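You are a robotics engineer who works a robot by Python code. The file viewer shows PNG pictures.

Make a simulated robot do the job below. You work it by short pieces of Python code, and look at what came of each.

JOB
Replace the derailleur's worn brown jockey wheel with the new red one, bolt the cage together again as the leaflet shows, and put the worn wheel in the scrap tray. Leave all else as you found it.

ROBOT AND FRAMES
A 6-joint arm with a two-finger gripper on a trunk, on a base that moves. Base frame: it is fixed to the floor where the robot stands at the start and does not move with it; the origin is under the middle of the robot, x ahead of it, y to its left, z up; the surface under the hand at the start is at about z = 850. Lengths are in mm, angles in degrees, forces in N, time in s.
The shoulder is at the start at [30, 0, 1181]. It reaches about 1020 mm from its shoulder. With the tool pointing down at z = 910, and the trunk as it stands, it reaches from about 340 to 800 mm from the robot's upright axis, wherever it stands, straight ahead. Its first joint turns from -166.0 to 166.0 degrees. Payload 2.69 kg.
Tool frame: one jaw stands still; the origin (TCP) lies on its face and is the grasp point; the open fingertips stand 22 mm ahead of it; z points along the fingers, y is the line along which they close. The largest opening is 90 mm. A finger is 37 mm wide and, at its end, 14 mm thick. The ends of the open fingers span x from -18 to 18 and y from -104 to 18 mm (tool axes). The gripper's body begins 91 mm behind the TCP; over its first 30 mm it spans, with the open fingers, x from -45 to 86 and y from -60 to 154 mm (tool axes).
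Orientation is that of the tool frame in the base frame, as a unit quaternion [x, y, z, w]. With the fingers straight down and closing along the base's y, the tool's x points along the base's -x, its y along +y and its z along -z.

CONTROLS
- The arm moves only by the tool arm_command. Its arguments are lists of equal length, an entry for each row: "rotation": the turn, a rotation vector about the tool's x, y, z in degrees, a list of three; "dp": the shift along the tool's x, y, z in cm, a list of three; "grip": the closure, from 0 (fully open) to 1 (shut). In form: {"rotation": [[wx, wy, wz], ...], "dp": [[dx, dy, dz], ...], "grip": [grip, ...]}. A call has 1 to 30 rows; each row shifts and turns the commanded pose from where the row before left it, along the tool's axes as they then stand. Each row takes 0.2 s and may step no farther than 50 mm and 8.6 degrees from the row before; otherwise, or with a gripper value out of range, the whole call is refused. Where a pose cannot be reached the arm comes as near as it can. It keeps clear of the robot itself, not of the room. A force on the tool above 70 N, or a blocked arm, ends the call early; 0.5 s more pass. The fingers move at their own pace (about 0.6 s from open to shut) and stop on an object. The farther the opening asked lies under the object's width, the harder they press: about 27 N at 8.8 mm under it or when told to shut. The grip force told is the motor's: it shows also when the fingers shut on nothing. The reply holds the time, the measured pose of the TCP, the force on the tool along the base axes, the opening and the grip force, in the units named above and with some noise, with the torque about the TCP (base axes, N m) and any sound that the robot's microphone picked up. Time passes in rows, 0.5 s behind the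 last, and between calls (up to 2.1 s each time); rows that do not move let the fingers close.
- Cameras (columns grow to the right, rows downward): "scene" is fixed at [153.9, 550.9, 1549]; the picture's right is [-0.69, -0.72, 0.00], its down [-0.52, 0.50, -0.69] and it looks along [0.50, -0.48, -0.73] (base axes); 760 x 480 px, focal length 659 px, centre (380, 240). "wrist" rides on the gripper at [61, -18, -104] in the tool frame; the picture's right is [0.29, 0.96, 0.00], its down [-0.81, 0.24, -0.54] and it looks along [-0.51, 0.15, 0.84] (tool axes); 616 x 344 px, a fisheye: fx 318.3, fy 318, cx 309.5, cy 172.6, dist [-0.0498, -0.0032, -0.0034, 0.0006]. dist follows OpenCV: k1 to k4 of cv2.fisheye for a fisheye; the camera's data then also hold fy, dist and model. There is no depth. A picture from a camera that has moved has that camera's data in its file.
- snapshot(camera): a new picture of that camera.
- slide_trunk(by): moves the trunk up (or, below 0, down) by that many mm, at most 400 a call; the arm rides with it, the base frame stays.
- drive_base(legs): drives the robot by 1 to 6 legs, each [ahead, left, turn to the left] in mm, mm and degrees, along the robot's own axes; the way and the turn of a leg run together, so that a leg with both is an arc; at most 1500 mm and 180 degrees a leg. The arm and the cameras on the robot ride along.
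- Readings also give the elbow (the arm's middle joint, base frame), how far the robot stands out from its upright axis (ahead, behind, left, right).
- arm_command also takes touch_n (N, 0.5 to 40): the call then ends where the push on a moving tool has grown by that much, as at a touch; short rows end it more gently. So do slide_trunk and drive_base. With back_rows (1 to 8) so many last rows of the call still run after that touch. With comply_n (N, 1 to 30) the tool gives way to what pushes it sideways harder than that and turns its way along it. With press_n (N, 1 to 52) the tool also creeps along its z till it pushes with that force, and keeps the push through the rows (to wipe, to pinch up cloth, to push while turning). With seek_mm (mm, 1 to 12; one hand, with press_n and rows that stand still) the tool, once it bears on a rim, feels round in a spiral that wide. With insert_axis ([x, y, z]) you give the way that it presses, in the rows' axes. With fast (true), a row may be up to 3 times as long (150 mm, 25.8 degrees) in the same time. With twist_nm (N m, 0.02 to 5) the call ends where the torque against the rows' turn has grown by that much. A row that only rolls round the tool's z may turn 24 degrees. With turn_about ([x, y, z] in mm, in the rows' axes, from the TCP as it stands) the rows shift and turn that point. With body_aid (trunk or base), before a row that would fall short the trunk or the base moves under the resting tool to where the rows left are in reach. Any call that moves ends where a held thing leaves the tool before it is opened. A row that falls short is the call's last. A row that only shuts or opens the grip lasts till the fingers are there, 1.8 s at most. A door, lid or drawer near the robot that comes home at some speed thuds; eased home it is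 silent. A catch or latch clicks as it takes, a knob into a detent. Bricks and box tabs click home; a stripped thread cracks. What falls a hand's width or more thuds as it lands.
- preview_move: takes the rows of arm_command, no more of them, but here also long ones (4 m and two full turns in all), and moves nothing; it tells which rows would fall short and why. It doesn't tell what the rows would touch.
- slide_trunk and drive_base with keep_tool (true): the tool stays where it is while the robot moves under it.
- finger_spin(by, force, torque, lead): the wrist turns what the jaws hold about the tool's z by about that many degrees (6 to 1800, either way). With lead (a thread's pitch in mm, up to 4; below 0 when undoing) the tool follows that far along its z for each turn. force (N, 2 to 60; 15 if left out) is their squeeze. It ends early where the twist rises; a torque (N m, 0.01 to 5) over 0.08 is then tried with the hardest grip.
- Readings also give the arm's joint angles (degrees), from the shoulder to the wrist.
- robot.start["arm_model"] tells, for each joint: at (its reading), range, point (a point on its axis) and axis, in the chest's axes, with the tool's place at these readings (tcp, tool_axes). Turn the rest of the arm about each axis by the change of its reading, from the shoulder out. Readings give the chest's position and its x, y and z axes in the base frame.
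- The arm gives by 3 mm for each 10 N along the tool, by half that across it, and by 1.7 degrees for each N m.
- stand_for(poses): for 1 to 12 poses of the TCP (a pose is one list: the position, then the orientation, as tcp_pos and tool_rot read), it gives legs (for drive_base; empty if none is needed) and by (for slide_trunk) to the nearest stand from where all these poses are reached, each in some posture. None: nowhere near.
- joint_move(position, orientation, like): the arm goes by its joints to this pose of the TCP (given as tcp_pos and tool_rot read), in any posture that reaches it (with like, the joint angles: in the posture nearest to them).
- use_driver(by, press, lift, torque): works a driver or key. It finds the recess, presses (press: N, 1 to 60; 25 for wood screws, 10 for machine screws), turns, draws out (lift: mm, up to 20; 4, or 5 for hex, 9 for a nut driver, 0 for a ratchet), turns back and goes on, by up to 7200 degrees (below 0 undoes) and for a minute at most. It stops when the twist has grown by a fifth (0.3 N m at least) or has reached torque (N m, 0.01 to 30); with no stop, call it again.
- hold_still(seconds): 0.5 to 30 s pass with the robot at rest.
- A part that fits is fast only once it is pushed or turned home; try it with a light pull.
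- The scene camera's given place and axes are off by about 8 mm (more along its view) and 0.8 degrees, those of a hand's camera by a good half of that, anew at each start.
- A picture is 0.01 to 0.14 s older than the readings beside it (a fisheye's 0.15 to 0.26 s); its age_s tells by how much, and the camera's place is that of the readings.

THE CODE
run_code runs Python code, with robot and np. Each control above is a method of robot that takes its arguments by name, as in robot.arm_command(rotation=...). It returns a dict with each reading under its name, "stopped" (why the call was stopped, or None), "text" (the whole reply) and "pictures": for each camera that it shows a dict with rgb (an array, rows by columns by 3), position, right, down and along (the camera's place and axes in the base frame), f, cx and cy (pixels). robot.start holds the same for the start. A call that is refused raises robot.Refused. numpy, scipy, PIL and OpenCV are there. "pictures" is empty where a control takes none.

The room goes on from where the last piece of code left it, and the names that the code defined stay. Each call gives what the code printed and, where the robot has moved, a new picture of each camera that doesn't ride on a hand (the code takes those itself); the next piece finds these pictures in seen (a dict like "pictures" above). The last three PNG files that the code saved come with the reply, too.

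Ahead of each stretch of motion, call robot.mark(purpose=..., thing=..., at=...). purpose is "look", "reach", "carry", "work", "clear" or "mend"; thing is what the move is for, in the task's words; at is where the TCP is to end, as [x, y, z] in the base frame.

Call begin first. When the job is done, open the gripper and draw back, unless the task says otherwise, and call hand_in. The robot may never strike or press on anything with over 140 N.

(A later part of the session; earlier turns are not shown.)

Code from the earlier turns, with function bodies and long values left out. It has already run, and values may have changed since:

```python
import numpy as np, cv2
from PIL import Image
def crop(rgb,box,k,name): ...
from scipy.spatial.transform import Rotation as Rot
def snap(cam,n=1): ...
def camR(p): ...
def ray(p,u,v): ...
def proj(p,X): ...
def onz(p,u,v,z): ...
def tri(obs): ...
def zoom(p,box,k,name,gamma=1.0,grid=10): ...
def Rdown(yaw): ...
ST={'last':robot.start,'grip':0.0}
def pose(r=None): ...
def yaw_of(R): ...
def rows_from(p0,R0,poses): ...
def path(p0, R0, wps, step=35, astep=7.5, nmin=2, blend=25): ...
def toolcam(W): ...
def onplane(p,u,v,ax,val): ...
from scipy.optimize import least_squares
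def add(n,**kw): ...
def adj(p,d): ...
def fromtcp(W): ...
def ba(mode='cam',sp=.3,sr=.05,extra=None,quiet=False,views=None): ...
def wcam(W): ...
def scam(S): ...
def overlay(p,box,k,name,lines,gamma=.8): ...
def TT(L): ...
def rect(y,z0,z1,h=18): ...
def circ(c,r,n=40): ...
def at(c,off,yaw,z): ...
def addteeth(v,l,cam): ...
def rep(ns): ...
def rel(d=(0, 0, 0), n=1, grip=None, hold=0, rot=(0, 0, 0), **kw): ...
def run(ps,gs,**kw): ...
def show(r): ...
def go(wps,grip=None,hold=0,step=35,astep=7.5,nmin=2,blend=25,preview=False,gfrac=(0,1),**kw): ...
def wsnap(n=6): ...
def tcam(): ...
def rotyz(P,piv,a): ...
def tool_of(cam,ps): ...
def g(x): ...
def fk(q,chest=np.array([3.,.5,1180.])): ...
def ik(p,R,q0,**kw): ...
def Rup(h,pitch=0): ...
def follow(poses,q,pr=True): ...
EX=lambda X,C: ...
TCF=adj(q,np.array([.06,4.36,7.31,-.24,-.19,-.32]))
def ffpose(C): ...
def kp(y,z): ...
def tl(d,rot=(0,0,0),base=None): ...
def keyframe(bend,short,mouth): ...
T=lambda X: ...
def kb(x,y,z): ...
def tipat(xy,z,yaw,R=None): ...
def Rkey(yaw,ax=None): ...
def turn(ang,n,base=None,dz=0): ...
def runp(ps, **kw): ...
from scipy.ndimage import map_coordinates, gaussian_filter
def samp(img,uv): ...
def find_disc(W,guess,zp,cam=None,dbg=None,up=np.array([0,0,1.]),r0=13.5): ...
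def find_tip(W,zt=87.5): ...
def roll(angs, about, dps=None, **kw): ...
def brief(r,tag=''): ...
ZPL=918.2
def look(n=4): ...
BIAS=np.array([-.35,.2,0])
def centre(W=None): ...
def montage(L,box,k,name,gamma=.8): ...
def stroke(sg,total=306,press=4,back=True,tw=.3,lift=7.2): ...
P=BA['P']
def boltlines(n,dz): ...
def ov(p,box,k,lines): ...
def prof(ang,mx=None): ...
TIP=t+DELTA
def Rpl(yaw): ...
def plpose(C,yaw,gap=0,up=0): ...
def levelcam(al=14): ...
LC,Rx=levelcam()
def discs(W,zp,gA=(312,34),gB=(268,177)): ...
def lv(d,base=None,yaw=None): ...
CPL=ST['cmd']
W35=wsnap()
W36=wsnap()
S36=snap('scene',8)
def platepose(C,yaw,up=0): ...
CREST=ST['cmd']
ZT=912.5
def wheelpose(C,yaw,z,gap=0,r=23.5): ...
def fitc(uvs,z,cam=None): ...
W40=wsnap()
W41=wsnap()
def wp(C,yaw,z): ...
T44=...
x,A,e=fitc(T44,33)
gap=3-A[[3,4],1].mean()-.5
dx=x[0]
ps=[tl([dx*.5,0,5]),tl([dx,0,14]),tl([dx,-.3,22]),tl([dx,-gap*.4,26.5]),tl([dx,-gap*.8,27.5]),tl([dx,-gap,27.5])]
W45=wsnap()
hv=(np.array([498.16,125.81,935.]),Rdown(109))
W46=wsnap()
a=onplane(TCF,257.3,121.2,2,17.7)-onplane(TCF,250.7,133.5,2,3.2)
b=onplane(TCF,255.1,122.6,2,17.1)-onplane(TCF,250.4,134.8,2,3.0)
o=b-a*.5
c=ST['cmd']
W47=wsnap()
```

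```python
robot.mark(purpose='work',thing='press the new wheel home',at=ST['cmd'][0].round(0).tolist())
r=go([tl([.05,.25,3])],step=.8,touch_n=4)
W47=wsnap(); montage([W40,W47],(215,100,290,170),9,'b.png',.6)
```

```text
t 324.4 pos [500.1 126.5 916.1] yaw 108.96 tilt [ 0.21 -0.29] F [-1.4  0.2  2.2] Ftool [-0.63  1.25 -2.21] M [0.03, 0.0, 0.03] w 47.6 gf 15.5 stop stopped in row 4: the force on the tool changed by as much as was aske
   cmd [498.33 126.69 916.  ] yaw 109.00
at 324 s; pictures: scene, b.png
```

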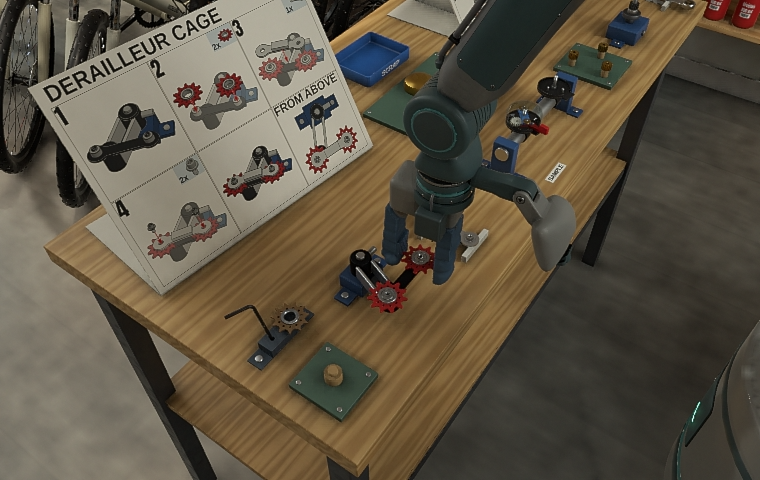

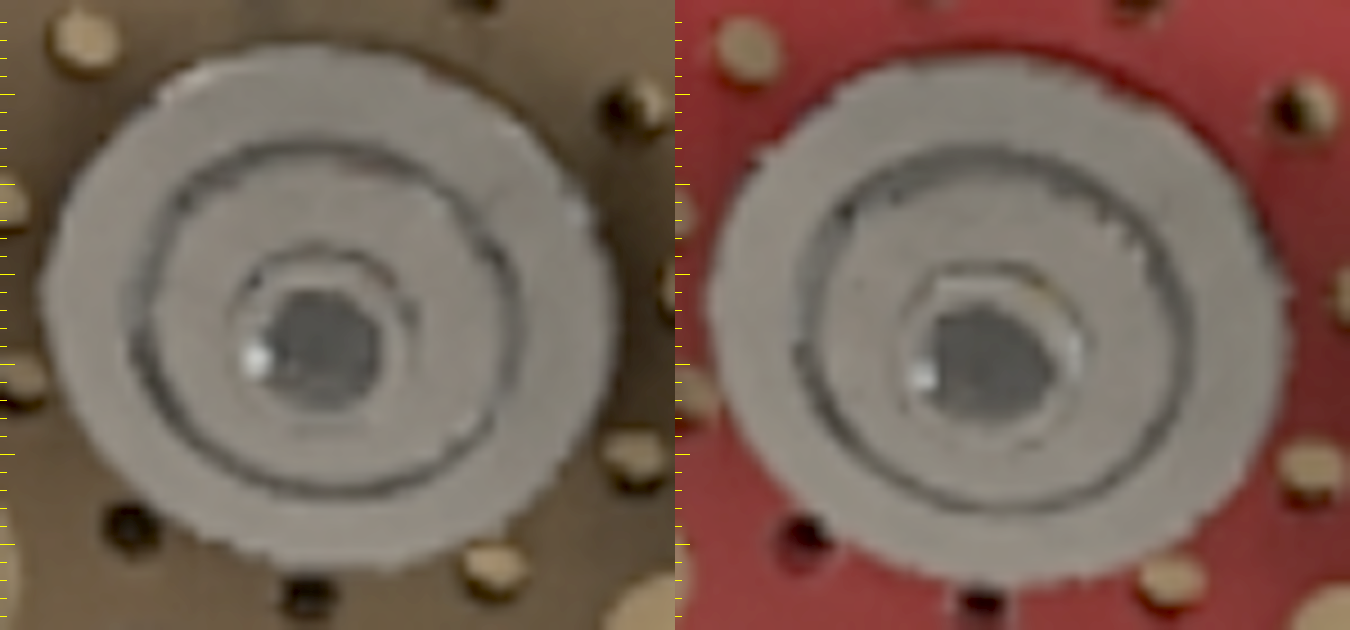

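```python
robot.mark(purpose='clear',thing='new red jockey wheel',at=tl([0,3,-32])[0].round(0).tolist())
r=run([tl([0,0,-.5]),tl([0,1,-.5]),tl([0,2.5,-1]),tl([0,3.5,-7]),tl([0,3.5,-19]),tl([0,3.5,-30])],[.36]*6)
W48=wsnap(); zoom(W48,(120,30,380,240),5,'a.png',.8)
robot.mark(purpose='reach',thing='outer cage plate with its two bolts',at=CREST[0].round(0).tolist())
hv=lv([0,2.5,-20],base=CREST); c=ST['cmd']
r=go([(c[0]+[3,-4,12],c[1]),(np.array([535,70,962.]),Rdown(55)*Rot.from_euler('x',-7,degrees=True)),(hv[0]+[0,0,40],hv[1]),hv],grip=.775,gfrac=(.25,.8),hold=2,astep=8)
W49=wsnap(); zoom(W49,(180,0,400,280),4,'b.png',.8)
```

```text
t 326.4 pos [496.6 124.7 947.1] yaw 108.96 tilt [ 0.12 -0.23] F [-0.2 -0.5  1.1] Ftool [ 0.41  0.35 -1.1 ] M [0.0, 0.01, -0.03] w 57.6 gf 0.0 stop 
   cmd [495.02 125.55 946.  ] yaw 109.00
t 330.7 pos [559.7  39.7 897. ] yaw 10.77 tilt [-2.27 13.16] F [-0.1   0.26 -0.11] Ftool [0.05 0.24 0.17] M [-0.01, 0.01, 0.01] w 20.4 gf 0.0 stop 
   cmd [557.16  40.6  896.12] yaw 10.65
at 331 s; pictures: scene, a.png, b.png
```

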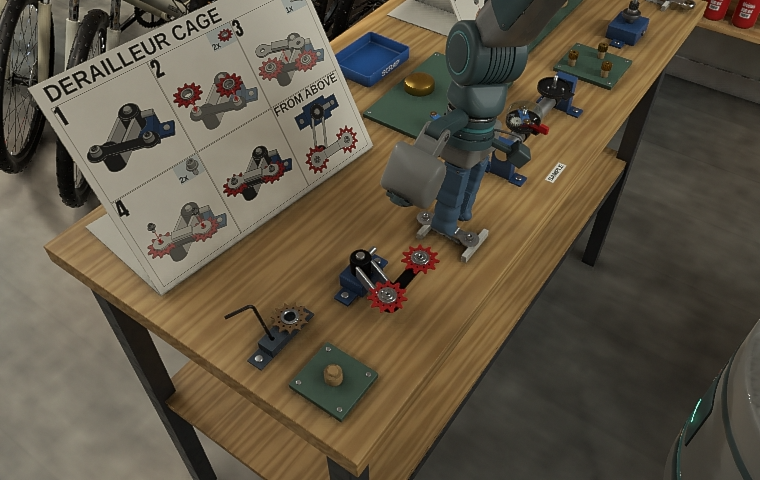

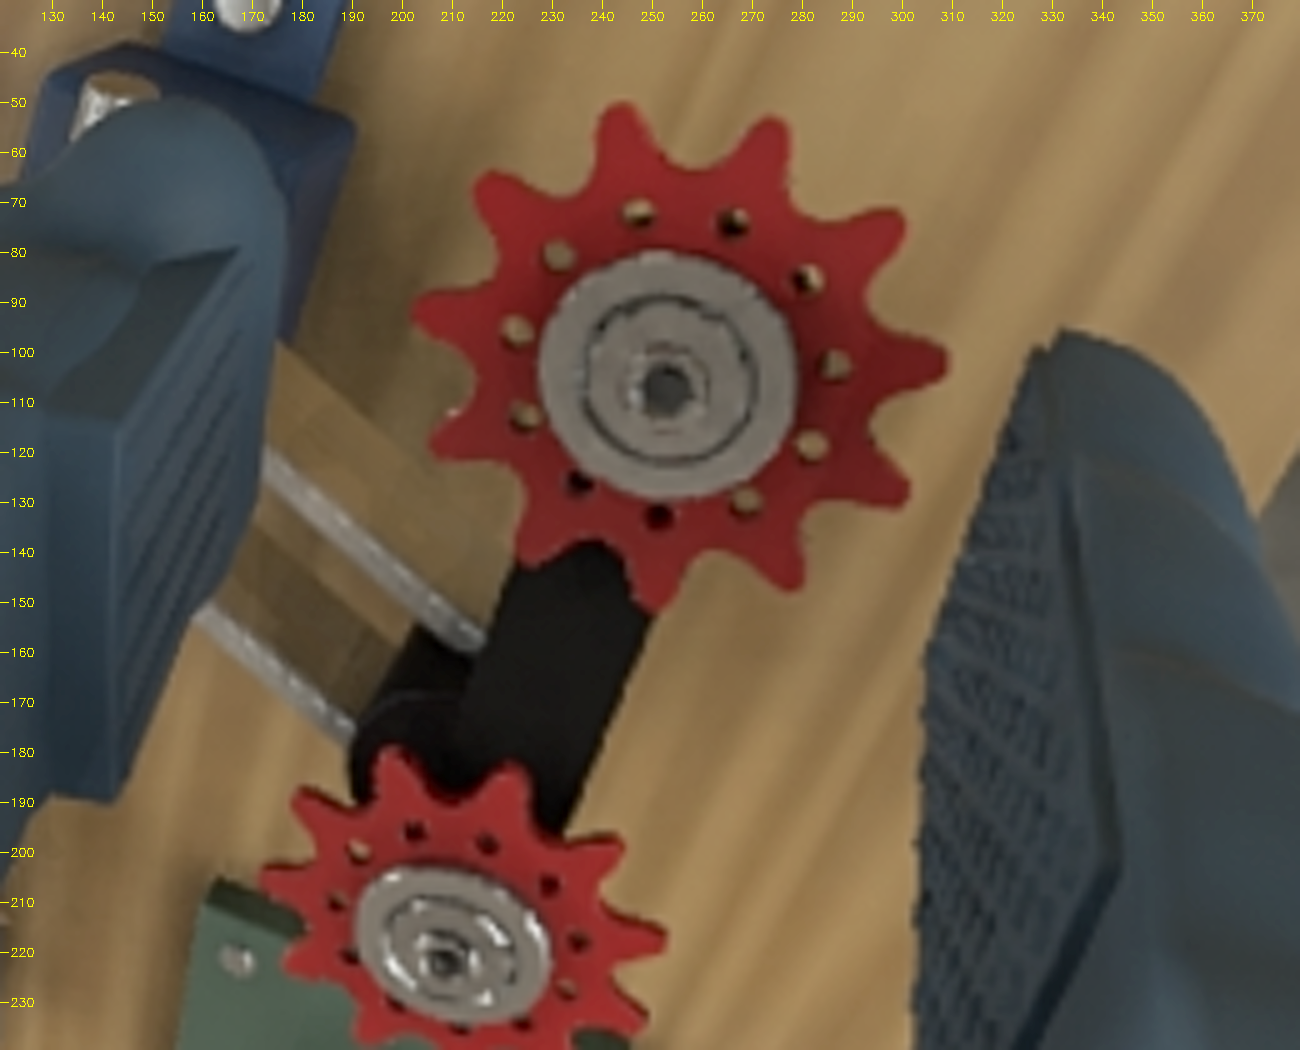

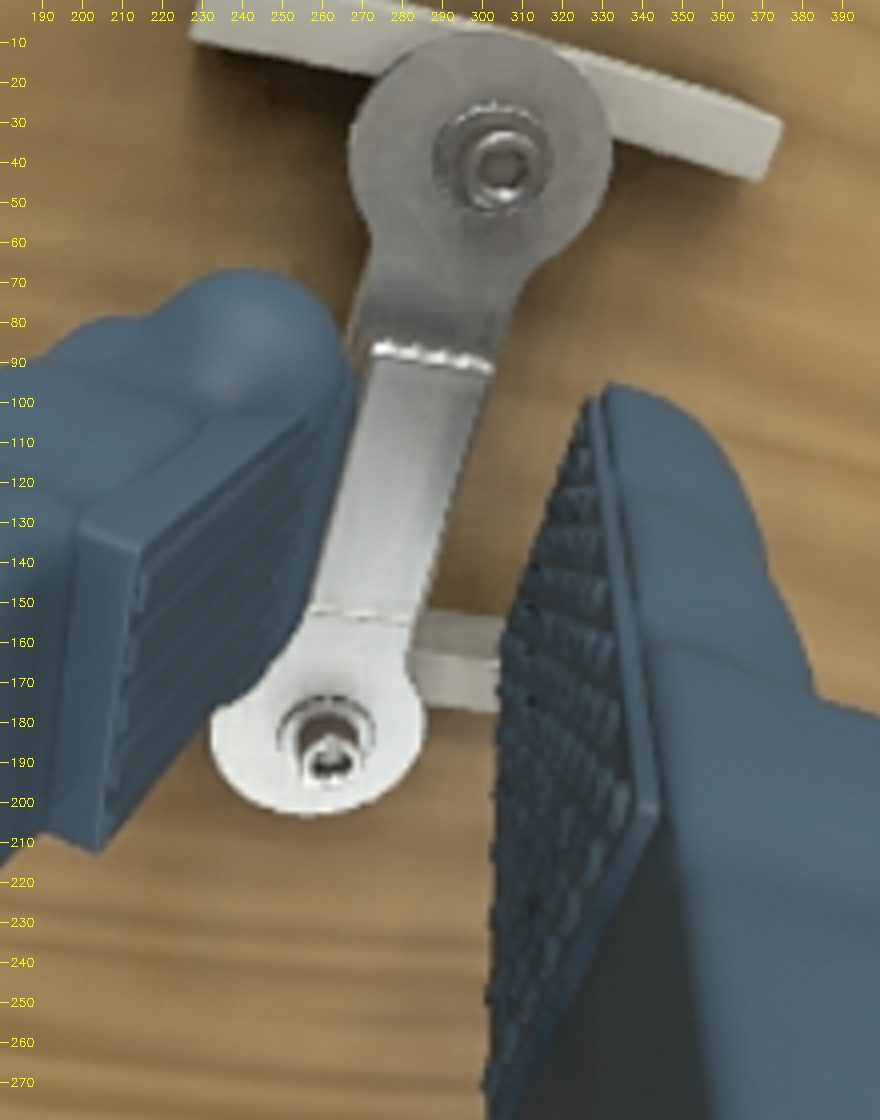

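```python
for zp in (31,32,33):
    a,b=discs(W49,zp,(300,38),(259,181)); print(zp,a,b)
    print('   ',fitc([(266.5,39),(332.5,37),(300,7.5),(276,16.5),(323,16),(324,57),(269,51)],zp,LC)[::2],fitc([(232,181),(286,181),(258,203.2),(239,196),(279,195)],zp,LC)[::2])
```

```text
31 (array([34.8 , -6.29, 31.  ]), 39, np.float64(13.54267547180584)) (array([-38.41,  -6.41,  31.  ]), 46, np.float64(13.409027543739828))
    (array([34.55, -6.55, 13.42]), np.float64(0.2493655520815885)) (array([-38.13,  -6.3 ,  13.56]), np.float64(0.33719083170763753))
32 (array([34.65, -6.03, 32.  ]), 39, np.float64(13.648122914750287)) (array([-39.18,  -6.14,  32.  ]), 46, np.float64(13.496832346244286))
    (array([34.4 , -6.29, 13.53]), np.float64(0.2513683783925771)) (array([-38.87,  -6.03,  13.67]), np.float64(0.3398990435286695))
33 (array([34.5 , -5.76, 33.  ]), 39, np.float64(13.757261667218287)) (array([-39.94,  -5.87,  33.  ]), 47, np.float64(13.5861866904211))
    (array([34.24, -6.03, 13.64]), np.float64(0.25337120514724454)) (array([-39.61,  -5.77,  13.78]), np.float64(0.34260725311007256))
at 331 s; pictures: none, as the robot has not moved
```

```python
ps=[lv([-.3,-.5,4]),lv([-.55,-1,11]),lv([-.55,-1.3,17]),lv([-.55,-1.7,20]),lv([-.55,-2.4,20.5]),lv([-.55,-2.7,20.5])]
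r=run(ps+[ps[-1]]*5,[.775]*7+[.9]*4)
W50=wsnap(); print(discs(W50,11.7,(320,48),(270,208))); montage([W36,W50],(225,0,365,240),4,'a.png',.8)
```

```text
t 333.2 pos [559.8  37.8 877.1] yaw 10.76 tilt [-2.38 13.15] F [ 0.16  0.08 -0.09] Ftool [-0.17  0.03  0.1 ] M [0.02, -0.01, 0.02] w 14.9 gf 18.2 stop 
   cmd [558.2   38.05 875.62] yaw 10.65
[(array([35.73, -2.77, 11.7 ]), 35, np.float64(13.700893228916092)), (array([-38.87,  -3.06,  11.7 ]), 44, np.float64(13.480708071952487))]
at 333 s; pictures: scene, a.png
```

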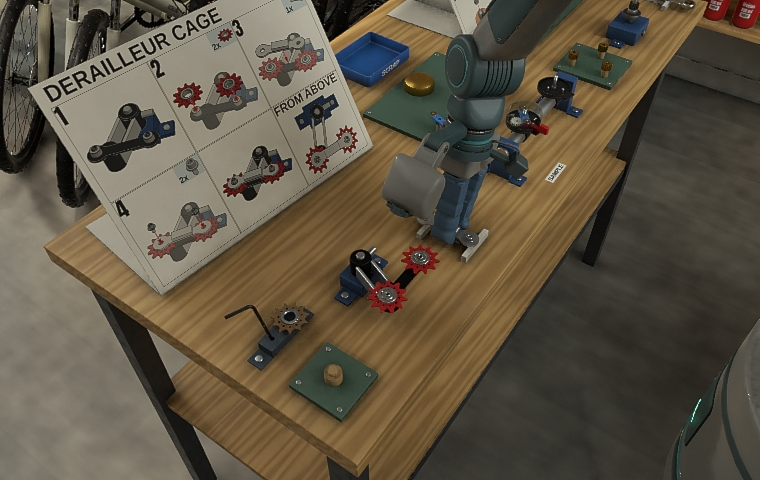

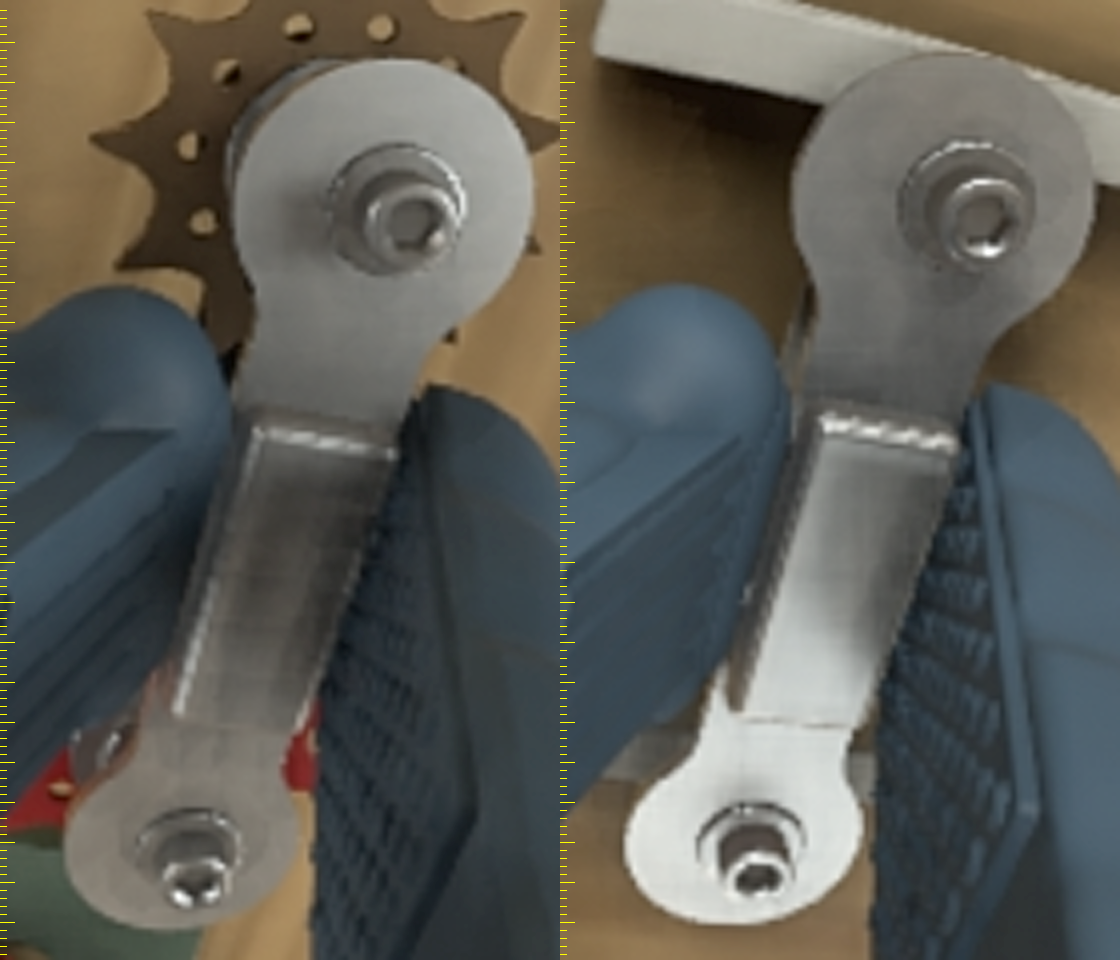

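```python
print(ST['cmd'][0],yaw_of(ST['cmd'][1]),ST['grip'],ST['ab'],TIP,BIAS,ZPL,ZT)
Wn=wsnap(6); Sn=snap('scene',6)
Image.fromarray(Sn['rgb']).resize((1520,960),Image.BICUBIC).save('a.png')
montage([Wn,W35],(150,0,460,344),3,'b.png')
```

```text
[558.2   38.05 875.62] 10.649999999999999 0.9 [ 3.34 -2.26 87.5 ] [ 4.96 -1.75 87.5 ] [-0.35  0.2   0.  ] 918.2 912.5
at 333 s; pictures: a.png, b.png
```

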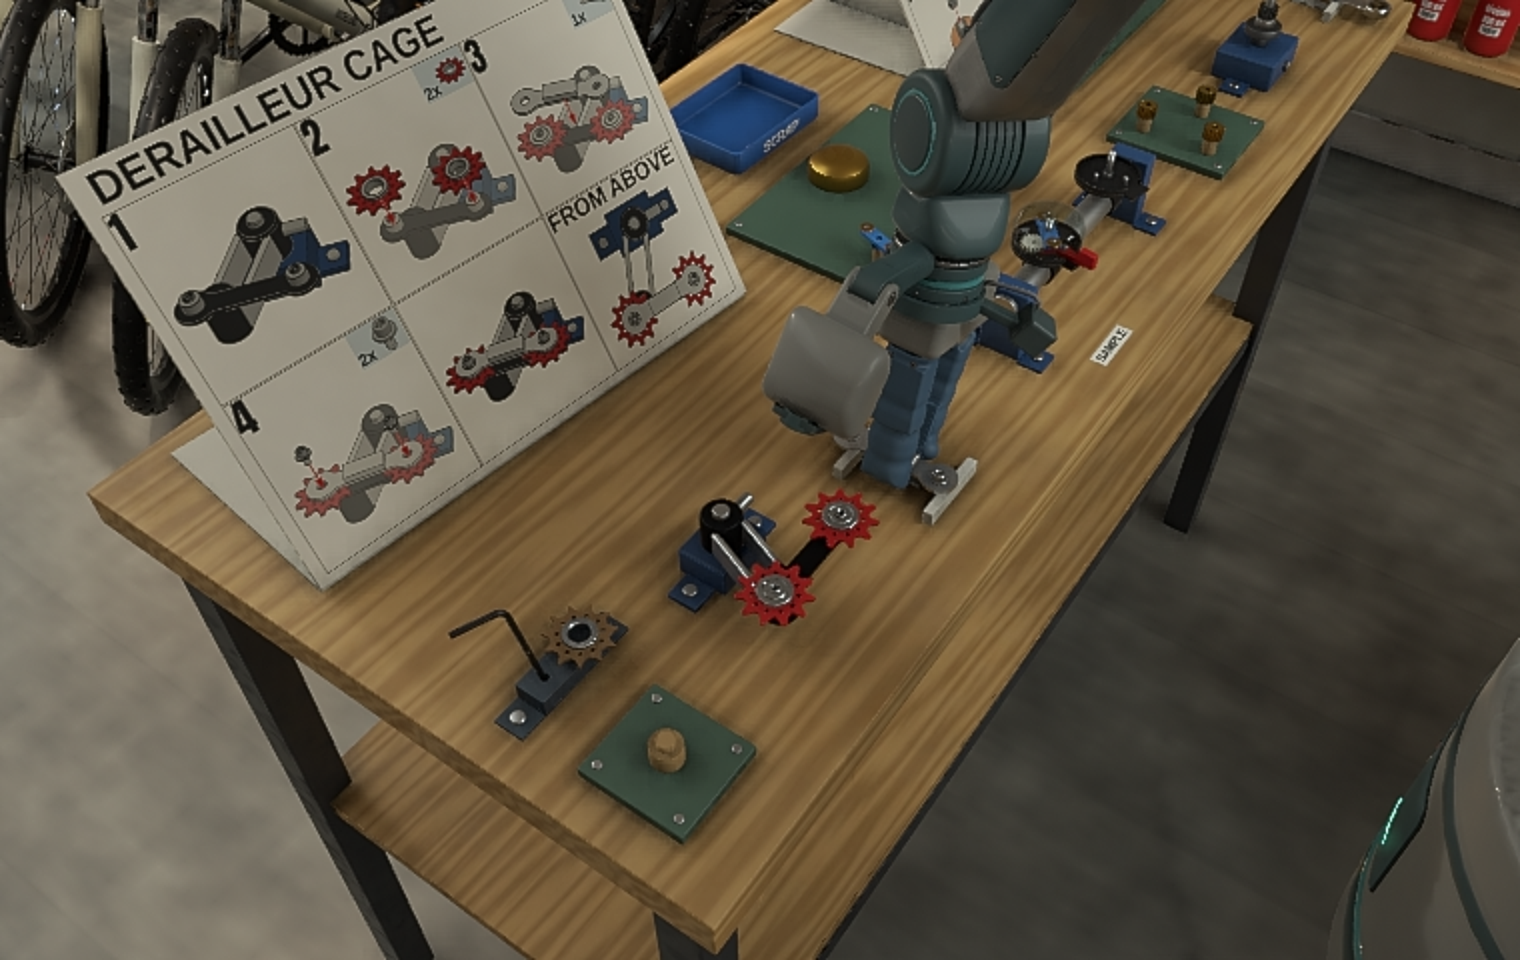

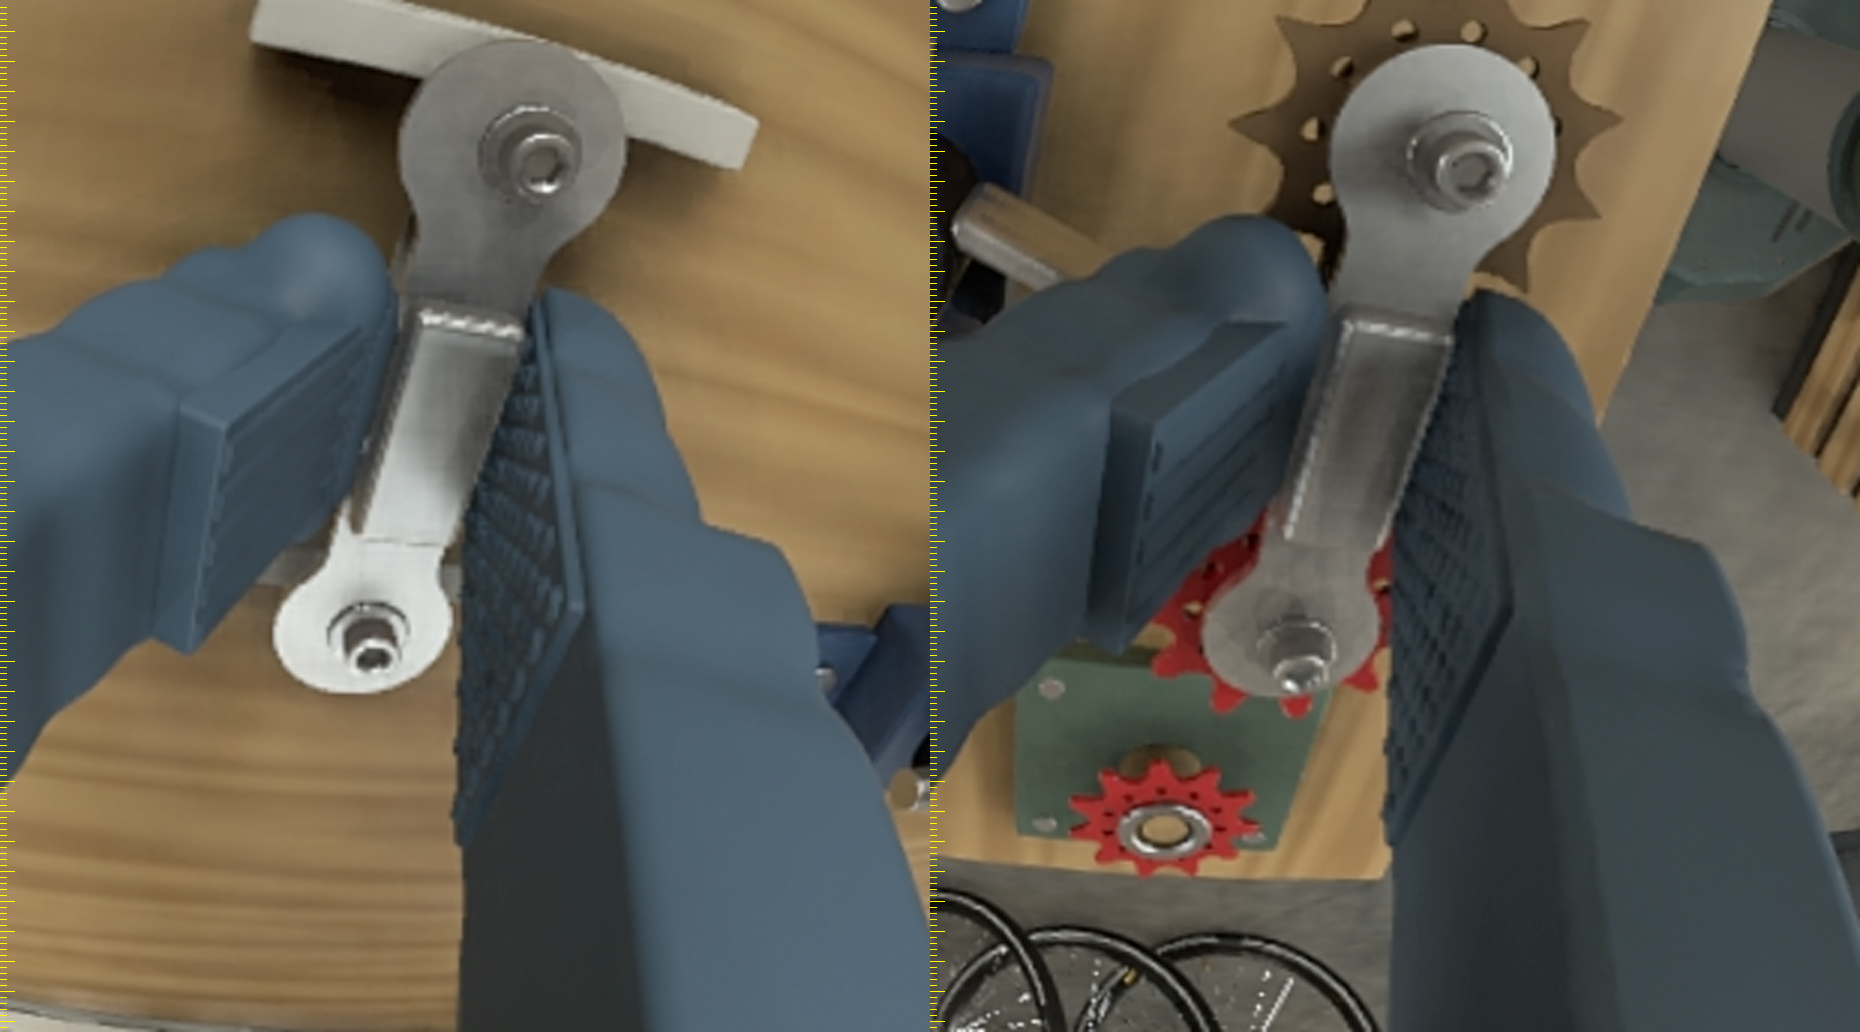

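```python
print(CPL[0],yaw_of(CPL[1]))
tg=lv([-.8,.1,-14],CPL)
p0,R0=ST['cmd']
wps=[(p0+[0,0,30],R0),(np.r_[p0[:2]+[-5,10],950],Rpl(22)),(np.r_[tg[0][:2]+[4,-25],972],Rpl(93)),(np.r_[tg[0][:2],962],tg[1]),tg]
print(go(wps,preview=True,step=22,blend=15))
robot.mark(purpose='carry',thing='outer cage plate with its two bolts',at=(tg[0]-[0,0,14]).tolist())
r=go(wps,step=22,blend=15,hold=2)
W51=wsnap(6); S51=snap('scene',6)
montage([W51,W36],(150,0,460,344),3,'b.png')
montage([S51,S36],(350,200,470,330),7,'a.png')
print(W36['pose'][0],W36['cmd'][0])
```

```text
[509.26 168.21 930.13] 100.8679147453063
every row is in reach
t 338.0 pos [510.6 168.5 945.5] yaw 100.92 tilt [-13.23  -2.8 ] F [ 0.02  0.18 -0.34] Ftool [-0.17 -0.13  0.32] M [-0.04, -0.01, 0.0] w 14.9 gf 18.3 stop 
   cmd [509.02 168.98 944.13] yaw 100.87
[511.9 167.6 943.9] [509.26 168.21 944.13]
at 338 s; pictures: scene, b.png, a.png
```

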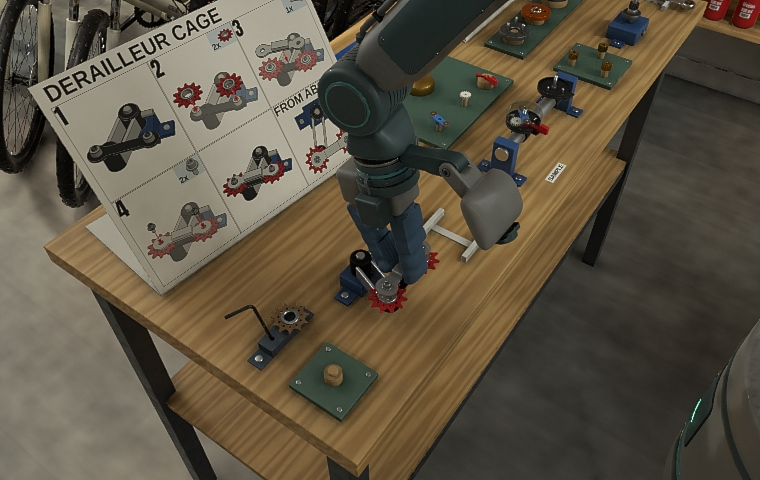

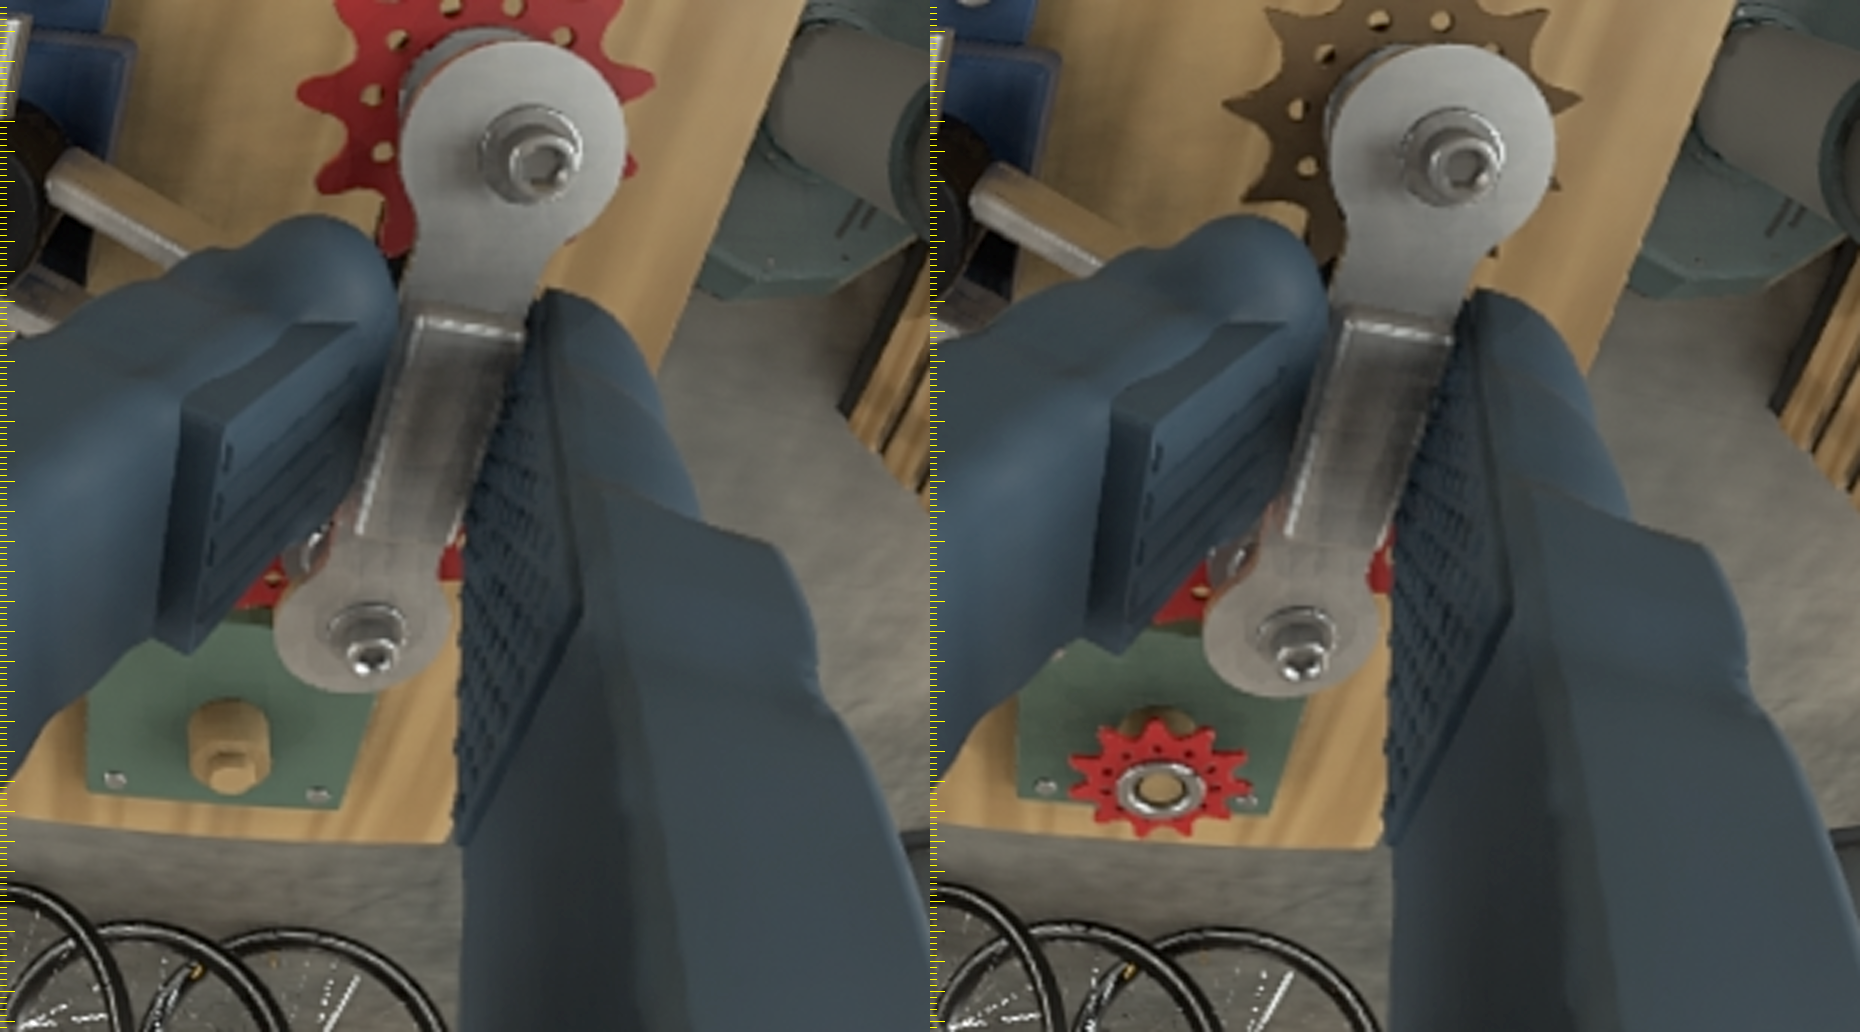

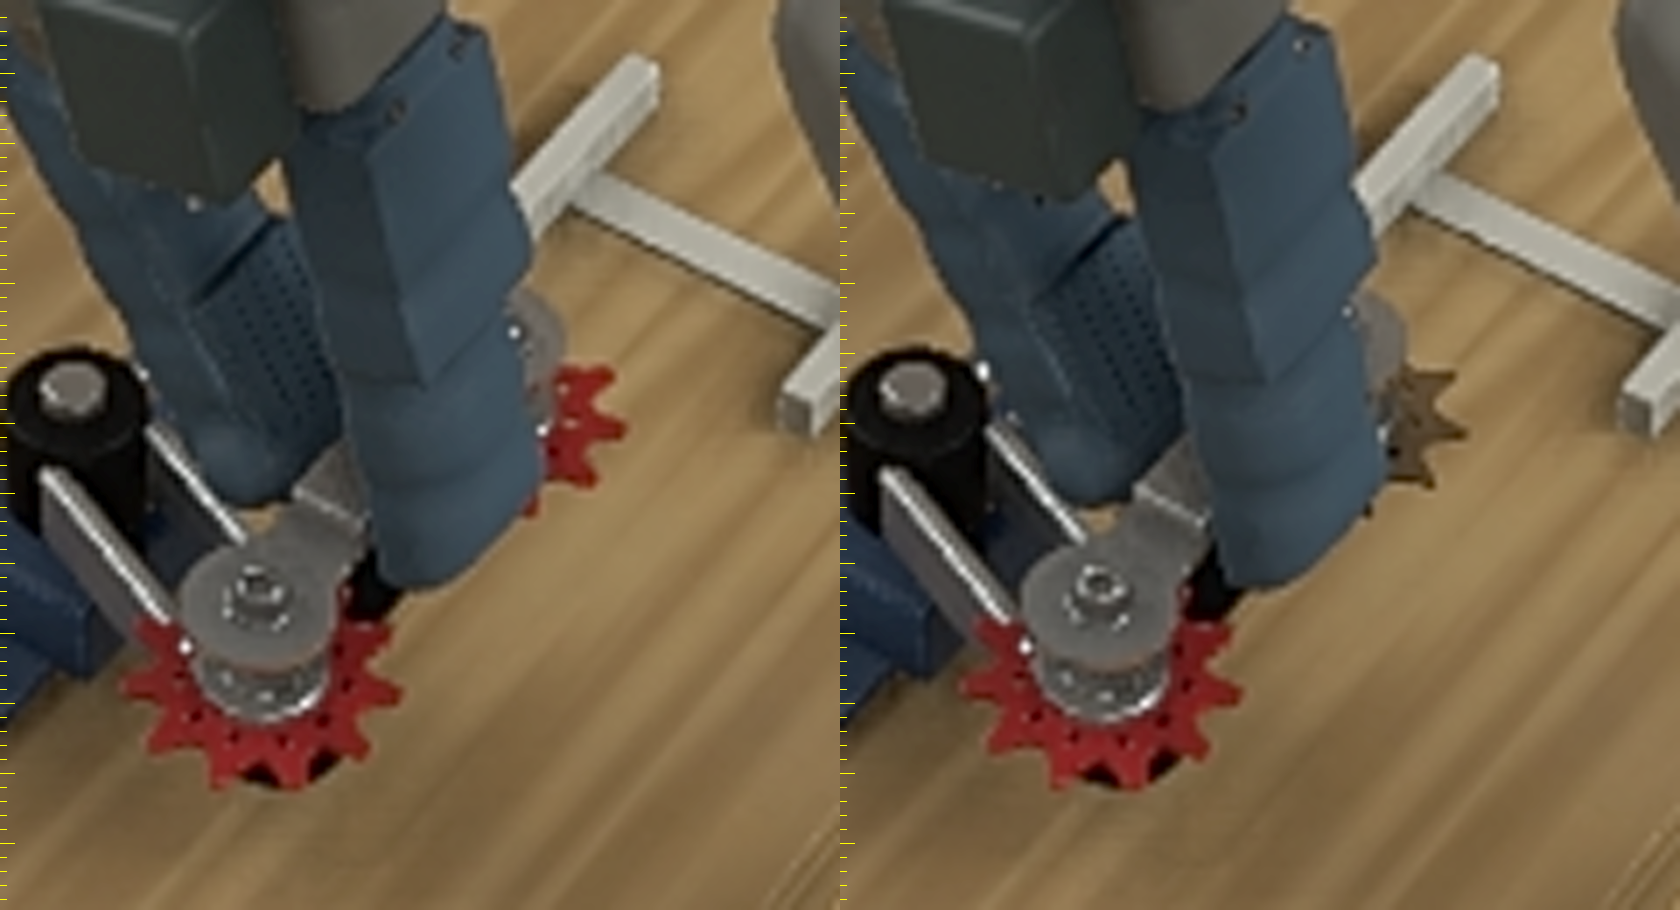

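```python
def shift(Wa,Wb,box,mx=8):
    x0,y0,x1,y1=box
    A=cv2.cvtColor(Wa['rgb'],cv2.COLOR_RGB2GRAY).astype(np.float32); B=cv2.cvtColor(Wb['rgb'],cv2.COLOR_RGB2GRAY).astype(np.float32)
    A=gaussian_filter(A,.7);B=gaussian_filter(B,.7)
    yy,xx=np.mgrid[y0:y1,x0:x1]; a=A[y0:y1,x0:x1]; a=(a-a.mean())/a.std()
    def f(s):
        b=map_coordinates(B,[yy+s[1],xx+s[0]],order=3,mode='nearest'); return ((b-b.mean())/b.std()-a).ravel()
    best=min([(np.sum(f((i,j))**2),i,j) for i in range(-mx,mx+1,2) for j in range(-mx,mx+1,2)])
    o=least_squares(f,np.array(best[1:],float)+.01,diff_step=None); return o.x,np.sqrt(np.mean(o.fun**2))
for nm,box in dict(blue=(170,5,200,30),link=(160,45,190,75),knuckle=(115,30,165,100),screwL=(180,252,196,268),screwR=(248,258,264,272),edge=(385,20,410,60),wheelB=(230,186,243,204),discA=(300,20,345,45),discB=(245,205,290,232),rib=(286,100,326,118),wheels=(150,290,300,340),base=(400,20,450,100)).items():
    s,e=shift(W36,W51,box); print(nm,s.round(2),round(e,2))
print(discs(W51,11.7)); print(discs(W36,11.7))
montage([W51,W36,W35],(240,0,380,110),4,'b.png')
Image.fromarray(np.concatenate([W51['rgb'],W36['rgb']],0)).resize((1232,1376),Image.BICUBIC).save('a.png')
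```

```text
blue [ 1.72 -4.38] 0.2
link [ 2.02 -5.08] 0.09
knuckle [ 2.07 -5.57] 0.1
screwL [-0.57 -2.12] 0.46
screwR [ 0.32 -1.75] 0.57
edge [-0.3   0.15] 0.07
wheelB [ 0.93 -4.57] 0.43
discA [ 2.7  -0.65] 0.2
discB [ 0.18 -1.46] 0.25
rib [ 0.37 -1.18] 0.2
wheels [-0.75  0.15] 0.29
base [-0.22  0.1 ] 0.11
[(array([35.46, -2.71, 11.7 ]), 52, np.float64(13.545632229357244)), (None, 7, 9)]
[(array([34.91, -2.66, 11.7 ]), 55, np.float64(13.568072585011404)), (None, 8, 9)]
at 338 s; pictures: b.png, a.png
```

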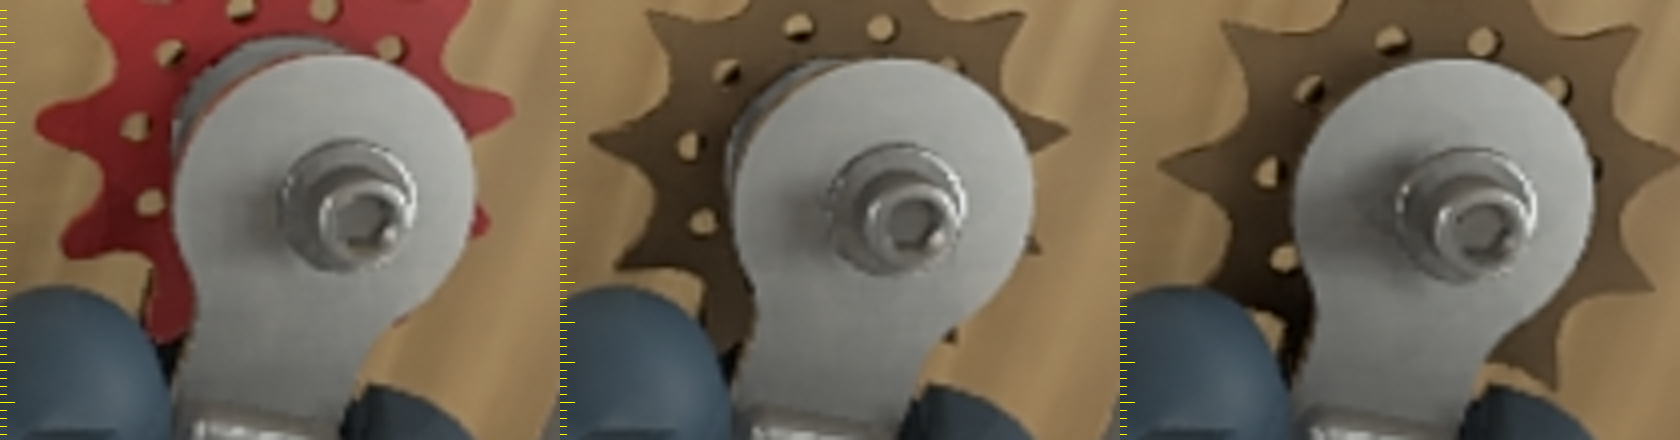

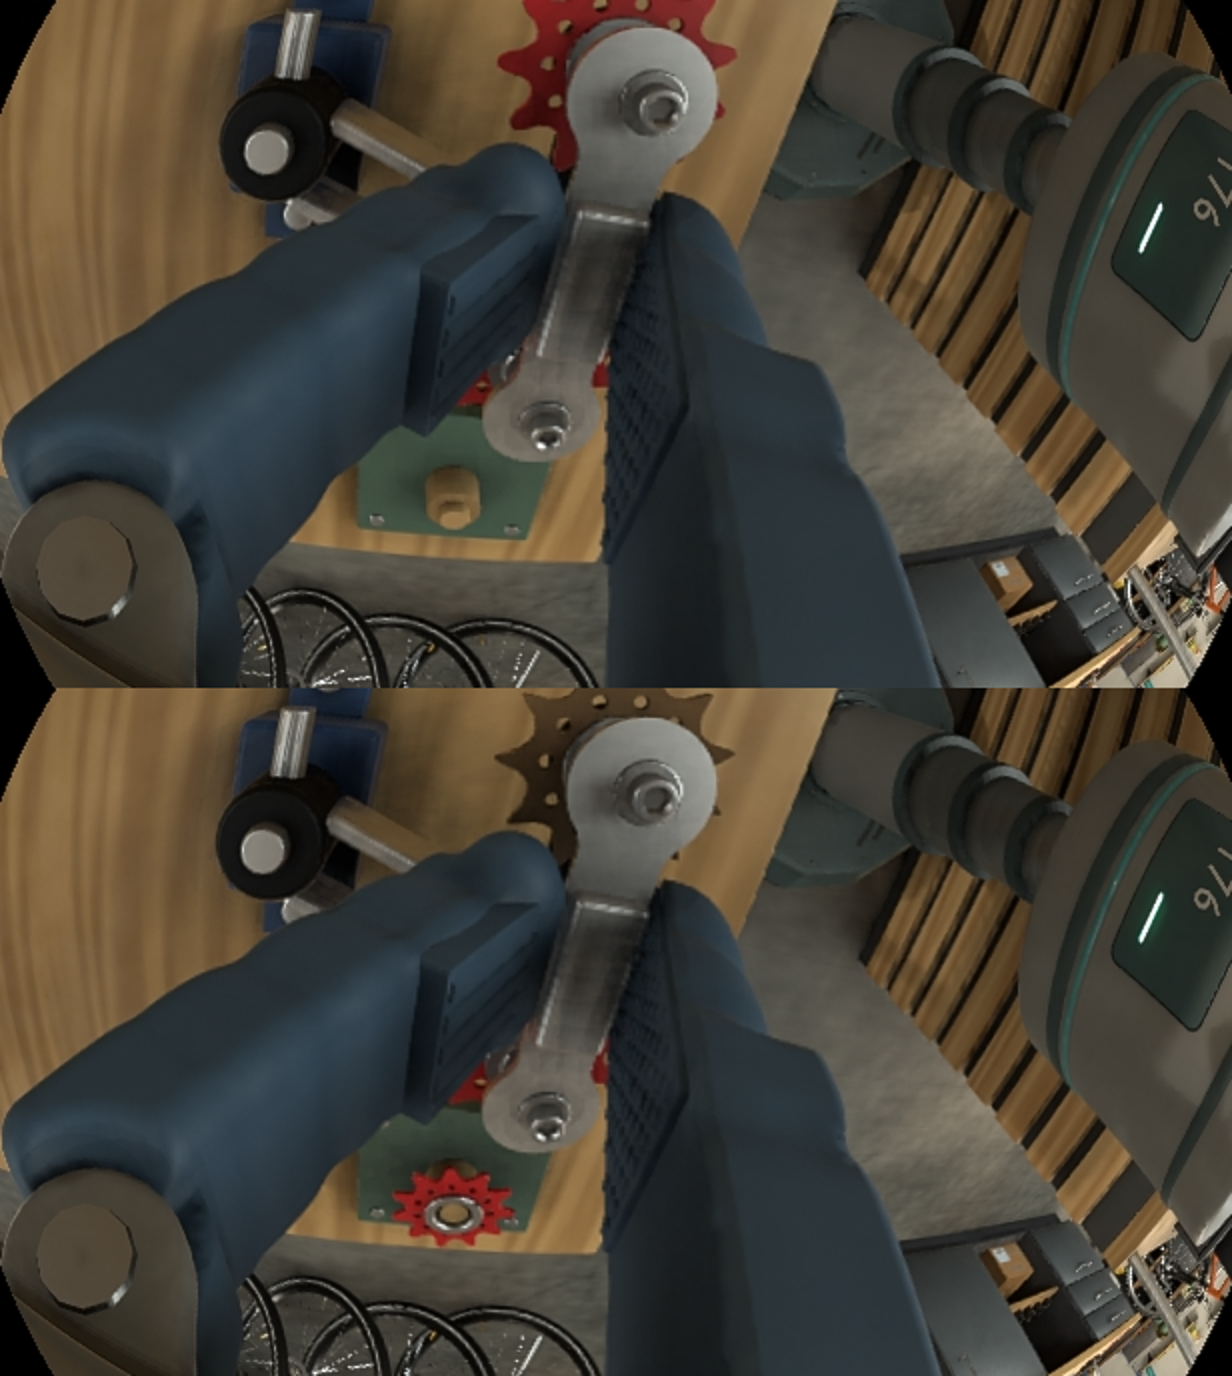

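```python
def blob(W,u,v,r=4):
    l=W['rgb'].astype(float)[...,1]; 
    for it in range(3):
        yy,xx=np.mgrid[int(round(v))-r:int(round(v))+r+1,int(round(u))-r:int(round(u))+r+1]; ok=(yy>=0)
        s=l[np.clip(yy,0,None),xx]; w=np.maximum(s-(np.percentile(s,30)+s.max())/2,0)*ok; u=(w*xx).sum()/w.sum(); v=(w*yy).sum()/w.sum()
    return (u,v)
def px(X,Y,j): return (240+(X-560*j)/4-.5,Y/4-.5)
H={'51':(W51,[px(150,202,0),px(136,126,0),px(170,52,0),px(240,8,0),px(323,8,0),px(390,48,0)],31.4),
   '36':(W36,[px(703,221,1),px(689,146,1),px(726,72,1),px(797,27,1),px(880,27,1)],31.4),
   '35':(W35,[px(1283,258,2),px(1267,172,2),px(1308,91,2),px(1391,40,2),px(1483,40,2)],17.4)}
for k,(W_,pp,z_) in H.items():
    b_=[blob(W_,*q) for q in pp]
    for dz in (-1.5,0,1.5):
        c_,A_,e_=fitc(b_,z_+dz,LC); print(k,z_+dz,c_.round(2),round(e_,2),np.linalg.norm(np.diff(A_,axis=0),axis=1).round(2))
# static points between W35/W36/W51
zoom(W35,(90,0,250,130),6,'a.png'); zoom(W51,(90,0,250,130),6,'b.png')
print(LC['position'],{k:v.round(1) for k,v in P.items()} if isinstance(P,dict) else None)
```

```text
51 29.9 [37.94 -4.81 13.64] 0.37 [8.1  8.52 8.3  8.22 9.54]
51 31.4 [37.75 -4.4  13.8 ] 0.37 [8.19 8.63 8.4  8.32 9.65]
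51 32.9 [37.56 -3.98 13.97] 0.38 [8.29 8.73 8.5  8.42 9.77]
36 29.9 [35.49 -3.9  14.46] 0.08 [8.39 8.87 8.14 8.34]
36 31.4 [35.27 -3.47 14.63] 0.08 [8.5  8.97 8.24 8.44]
36 32.9 [35.05 -3.05 14.81] 0.09 [8.6  9.08 8.34 8.55]
35 15.899999999999999 [35.92 -4.17 14.24] 0.06 [8.2  8.71 8.4  8.28]
35 17.4 [35.68 -3.69 14.43] 0.06 [8.32 8.83 8.52 8.4 ]
35 18.9 [35.43 -3.22 14.63] 0.06 [8.43 8.95 8.63 8.51]
[ 53.74 -39.02 -93.51] {'boltBrown': array([521.5, 133.3, 924.4]), 'boltRed': array([507.8, 205.8, 924.8]), 'pivot': array([586.8, 178.9, 903.1]), 'blueR': array([593. , 142.4, 857.4]), 'hole1': array([592.5, 300.9, 865.6]), 'hole2': array([587. , 330. , 865.6]), 'hbolt1': array([597.6, 274. , 855. ]), 'hbolt2': array([582.4, 356.6, 854.8]), 'newwheel': array([494.4, 309.5, 880.7]), 'keytip': array([502.9,   3.9, 865.5]), 'g1': array([468.9, 276.8, 859.7]), 'g2': array([458.3, 332.8, 859.2]), 'g3': array([529.3, 287.9, 860.2]), 'g4': array([519.6, 344. , 859.1]), 'keyshort': array([587.7,  53.3, 864.8]), 'blueC1': array([583. , 130.8, 853.1]), 'blueC2': array([606. , 134.9, 854. ]), 'tooth10': array([539. , 114.6, 913.3]), 'tooth9': array([525.9, 108.6, 913.2]), 'tooth8': array([512.1, 109.7, 913. ]), 'tooth7': array([501. , 118.8, 912.6]), 'tooth6': array([496.4, 132.7, 911.8]), 'tooth5': array([500.1, 146.3, 912. ]), 'tooth2': array([537.2, 153.3, 912.2]), 'tooth0': array([545.8, 127.1, 913. ]), 'rib1': array([511.3, 152.5, 922.8]), 'rib2': array([504.7, 183.7, 923.3]), 'discB': array([521.7, 133.4, 917.8]), 'discR': array([508.3, 205.8, 918. ]), 'fr1': array([588.7,  67.9, 862.6]), 'fr2': array([581.3,  66.2, 861.7]), 'fr4': array([600.2,   5.5, 862.6]), 'fr3': array([592.6,   3.9, 862.6]), 'nr4': array([526.3,  -7.8, 862.3]), 'nr3': array([518.6,  -9.5, 861.7]), 'nr1': array([515.2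,  54.8, 862.6]), 'nr2': array([507.3,  53.2, 862.8]), 'hb1': array([595.7, 346.7, 864.9]), 'hb2': array([572.7, 342.4, 865.2]), 'hf1': array([592.5, 367.8, 850.6]), 'hf2': array([569.3, 363.2, 850.4]), 'k1short': array([588.2, 373.4, 942.4]), 'k1bend': array([578.8, 341.2, 945.1])}
at 338 s; pictures: a.png, b.png
```

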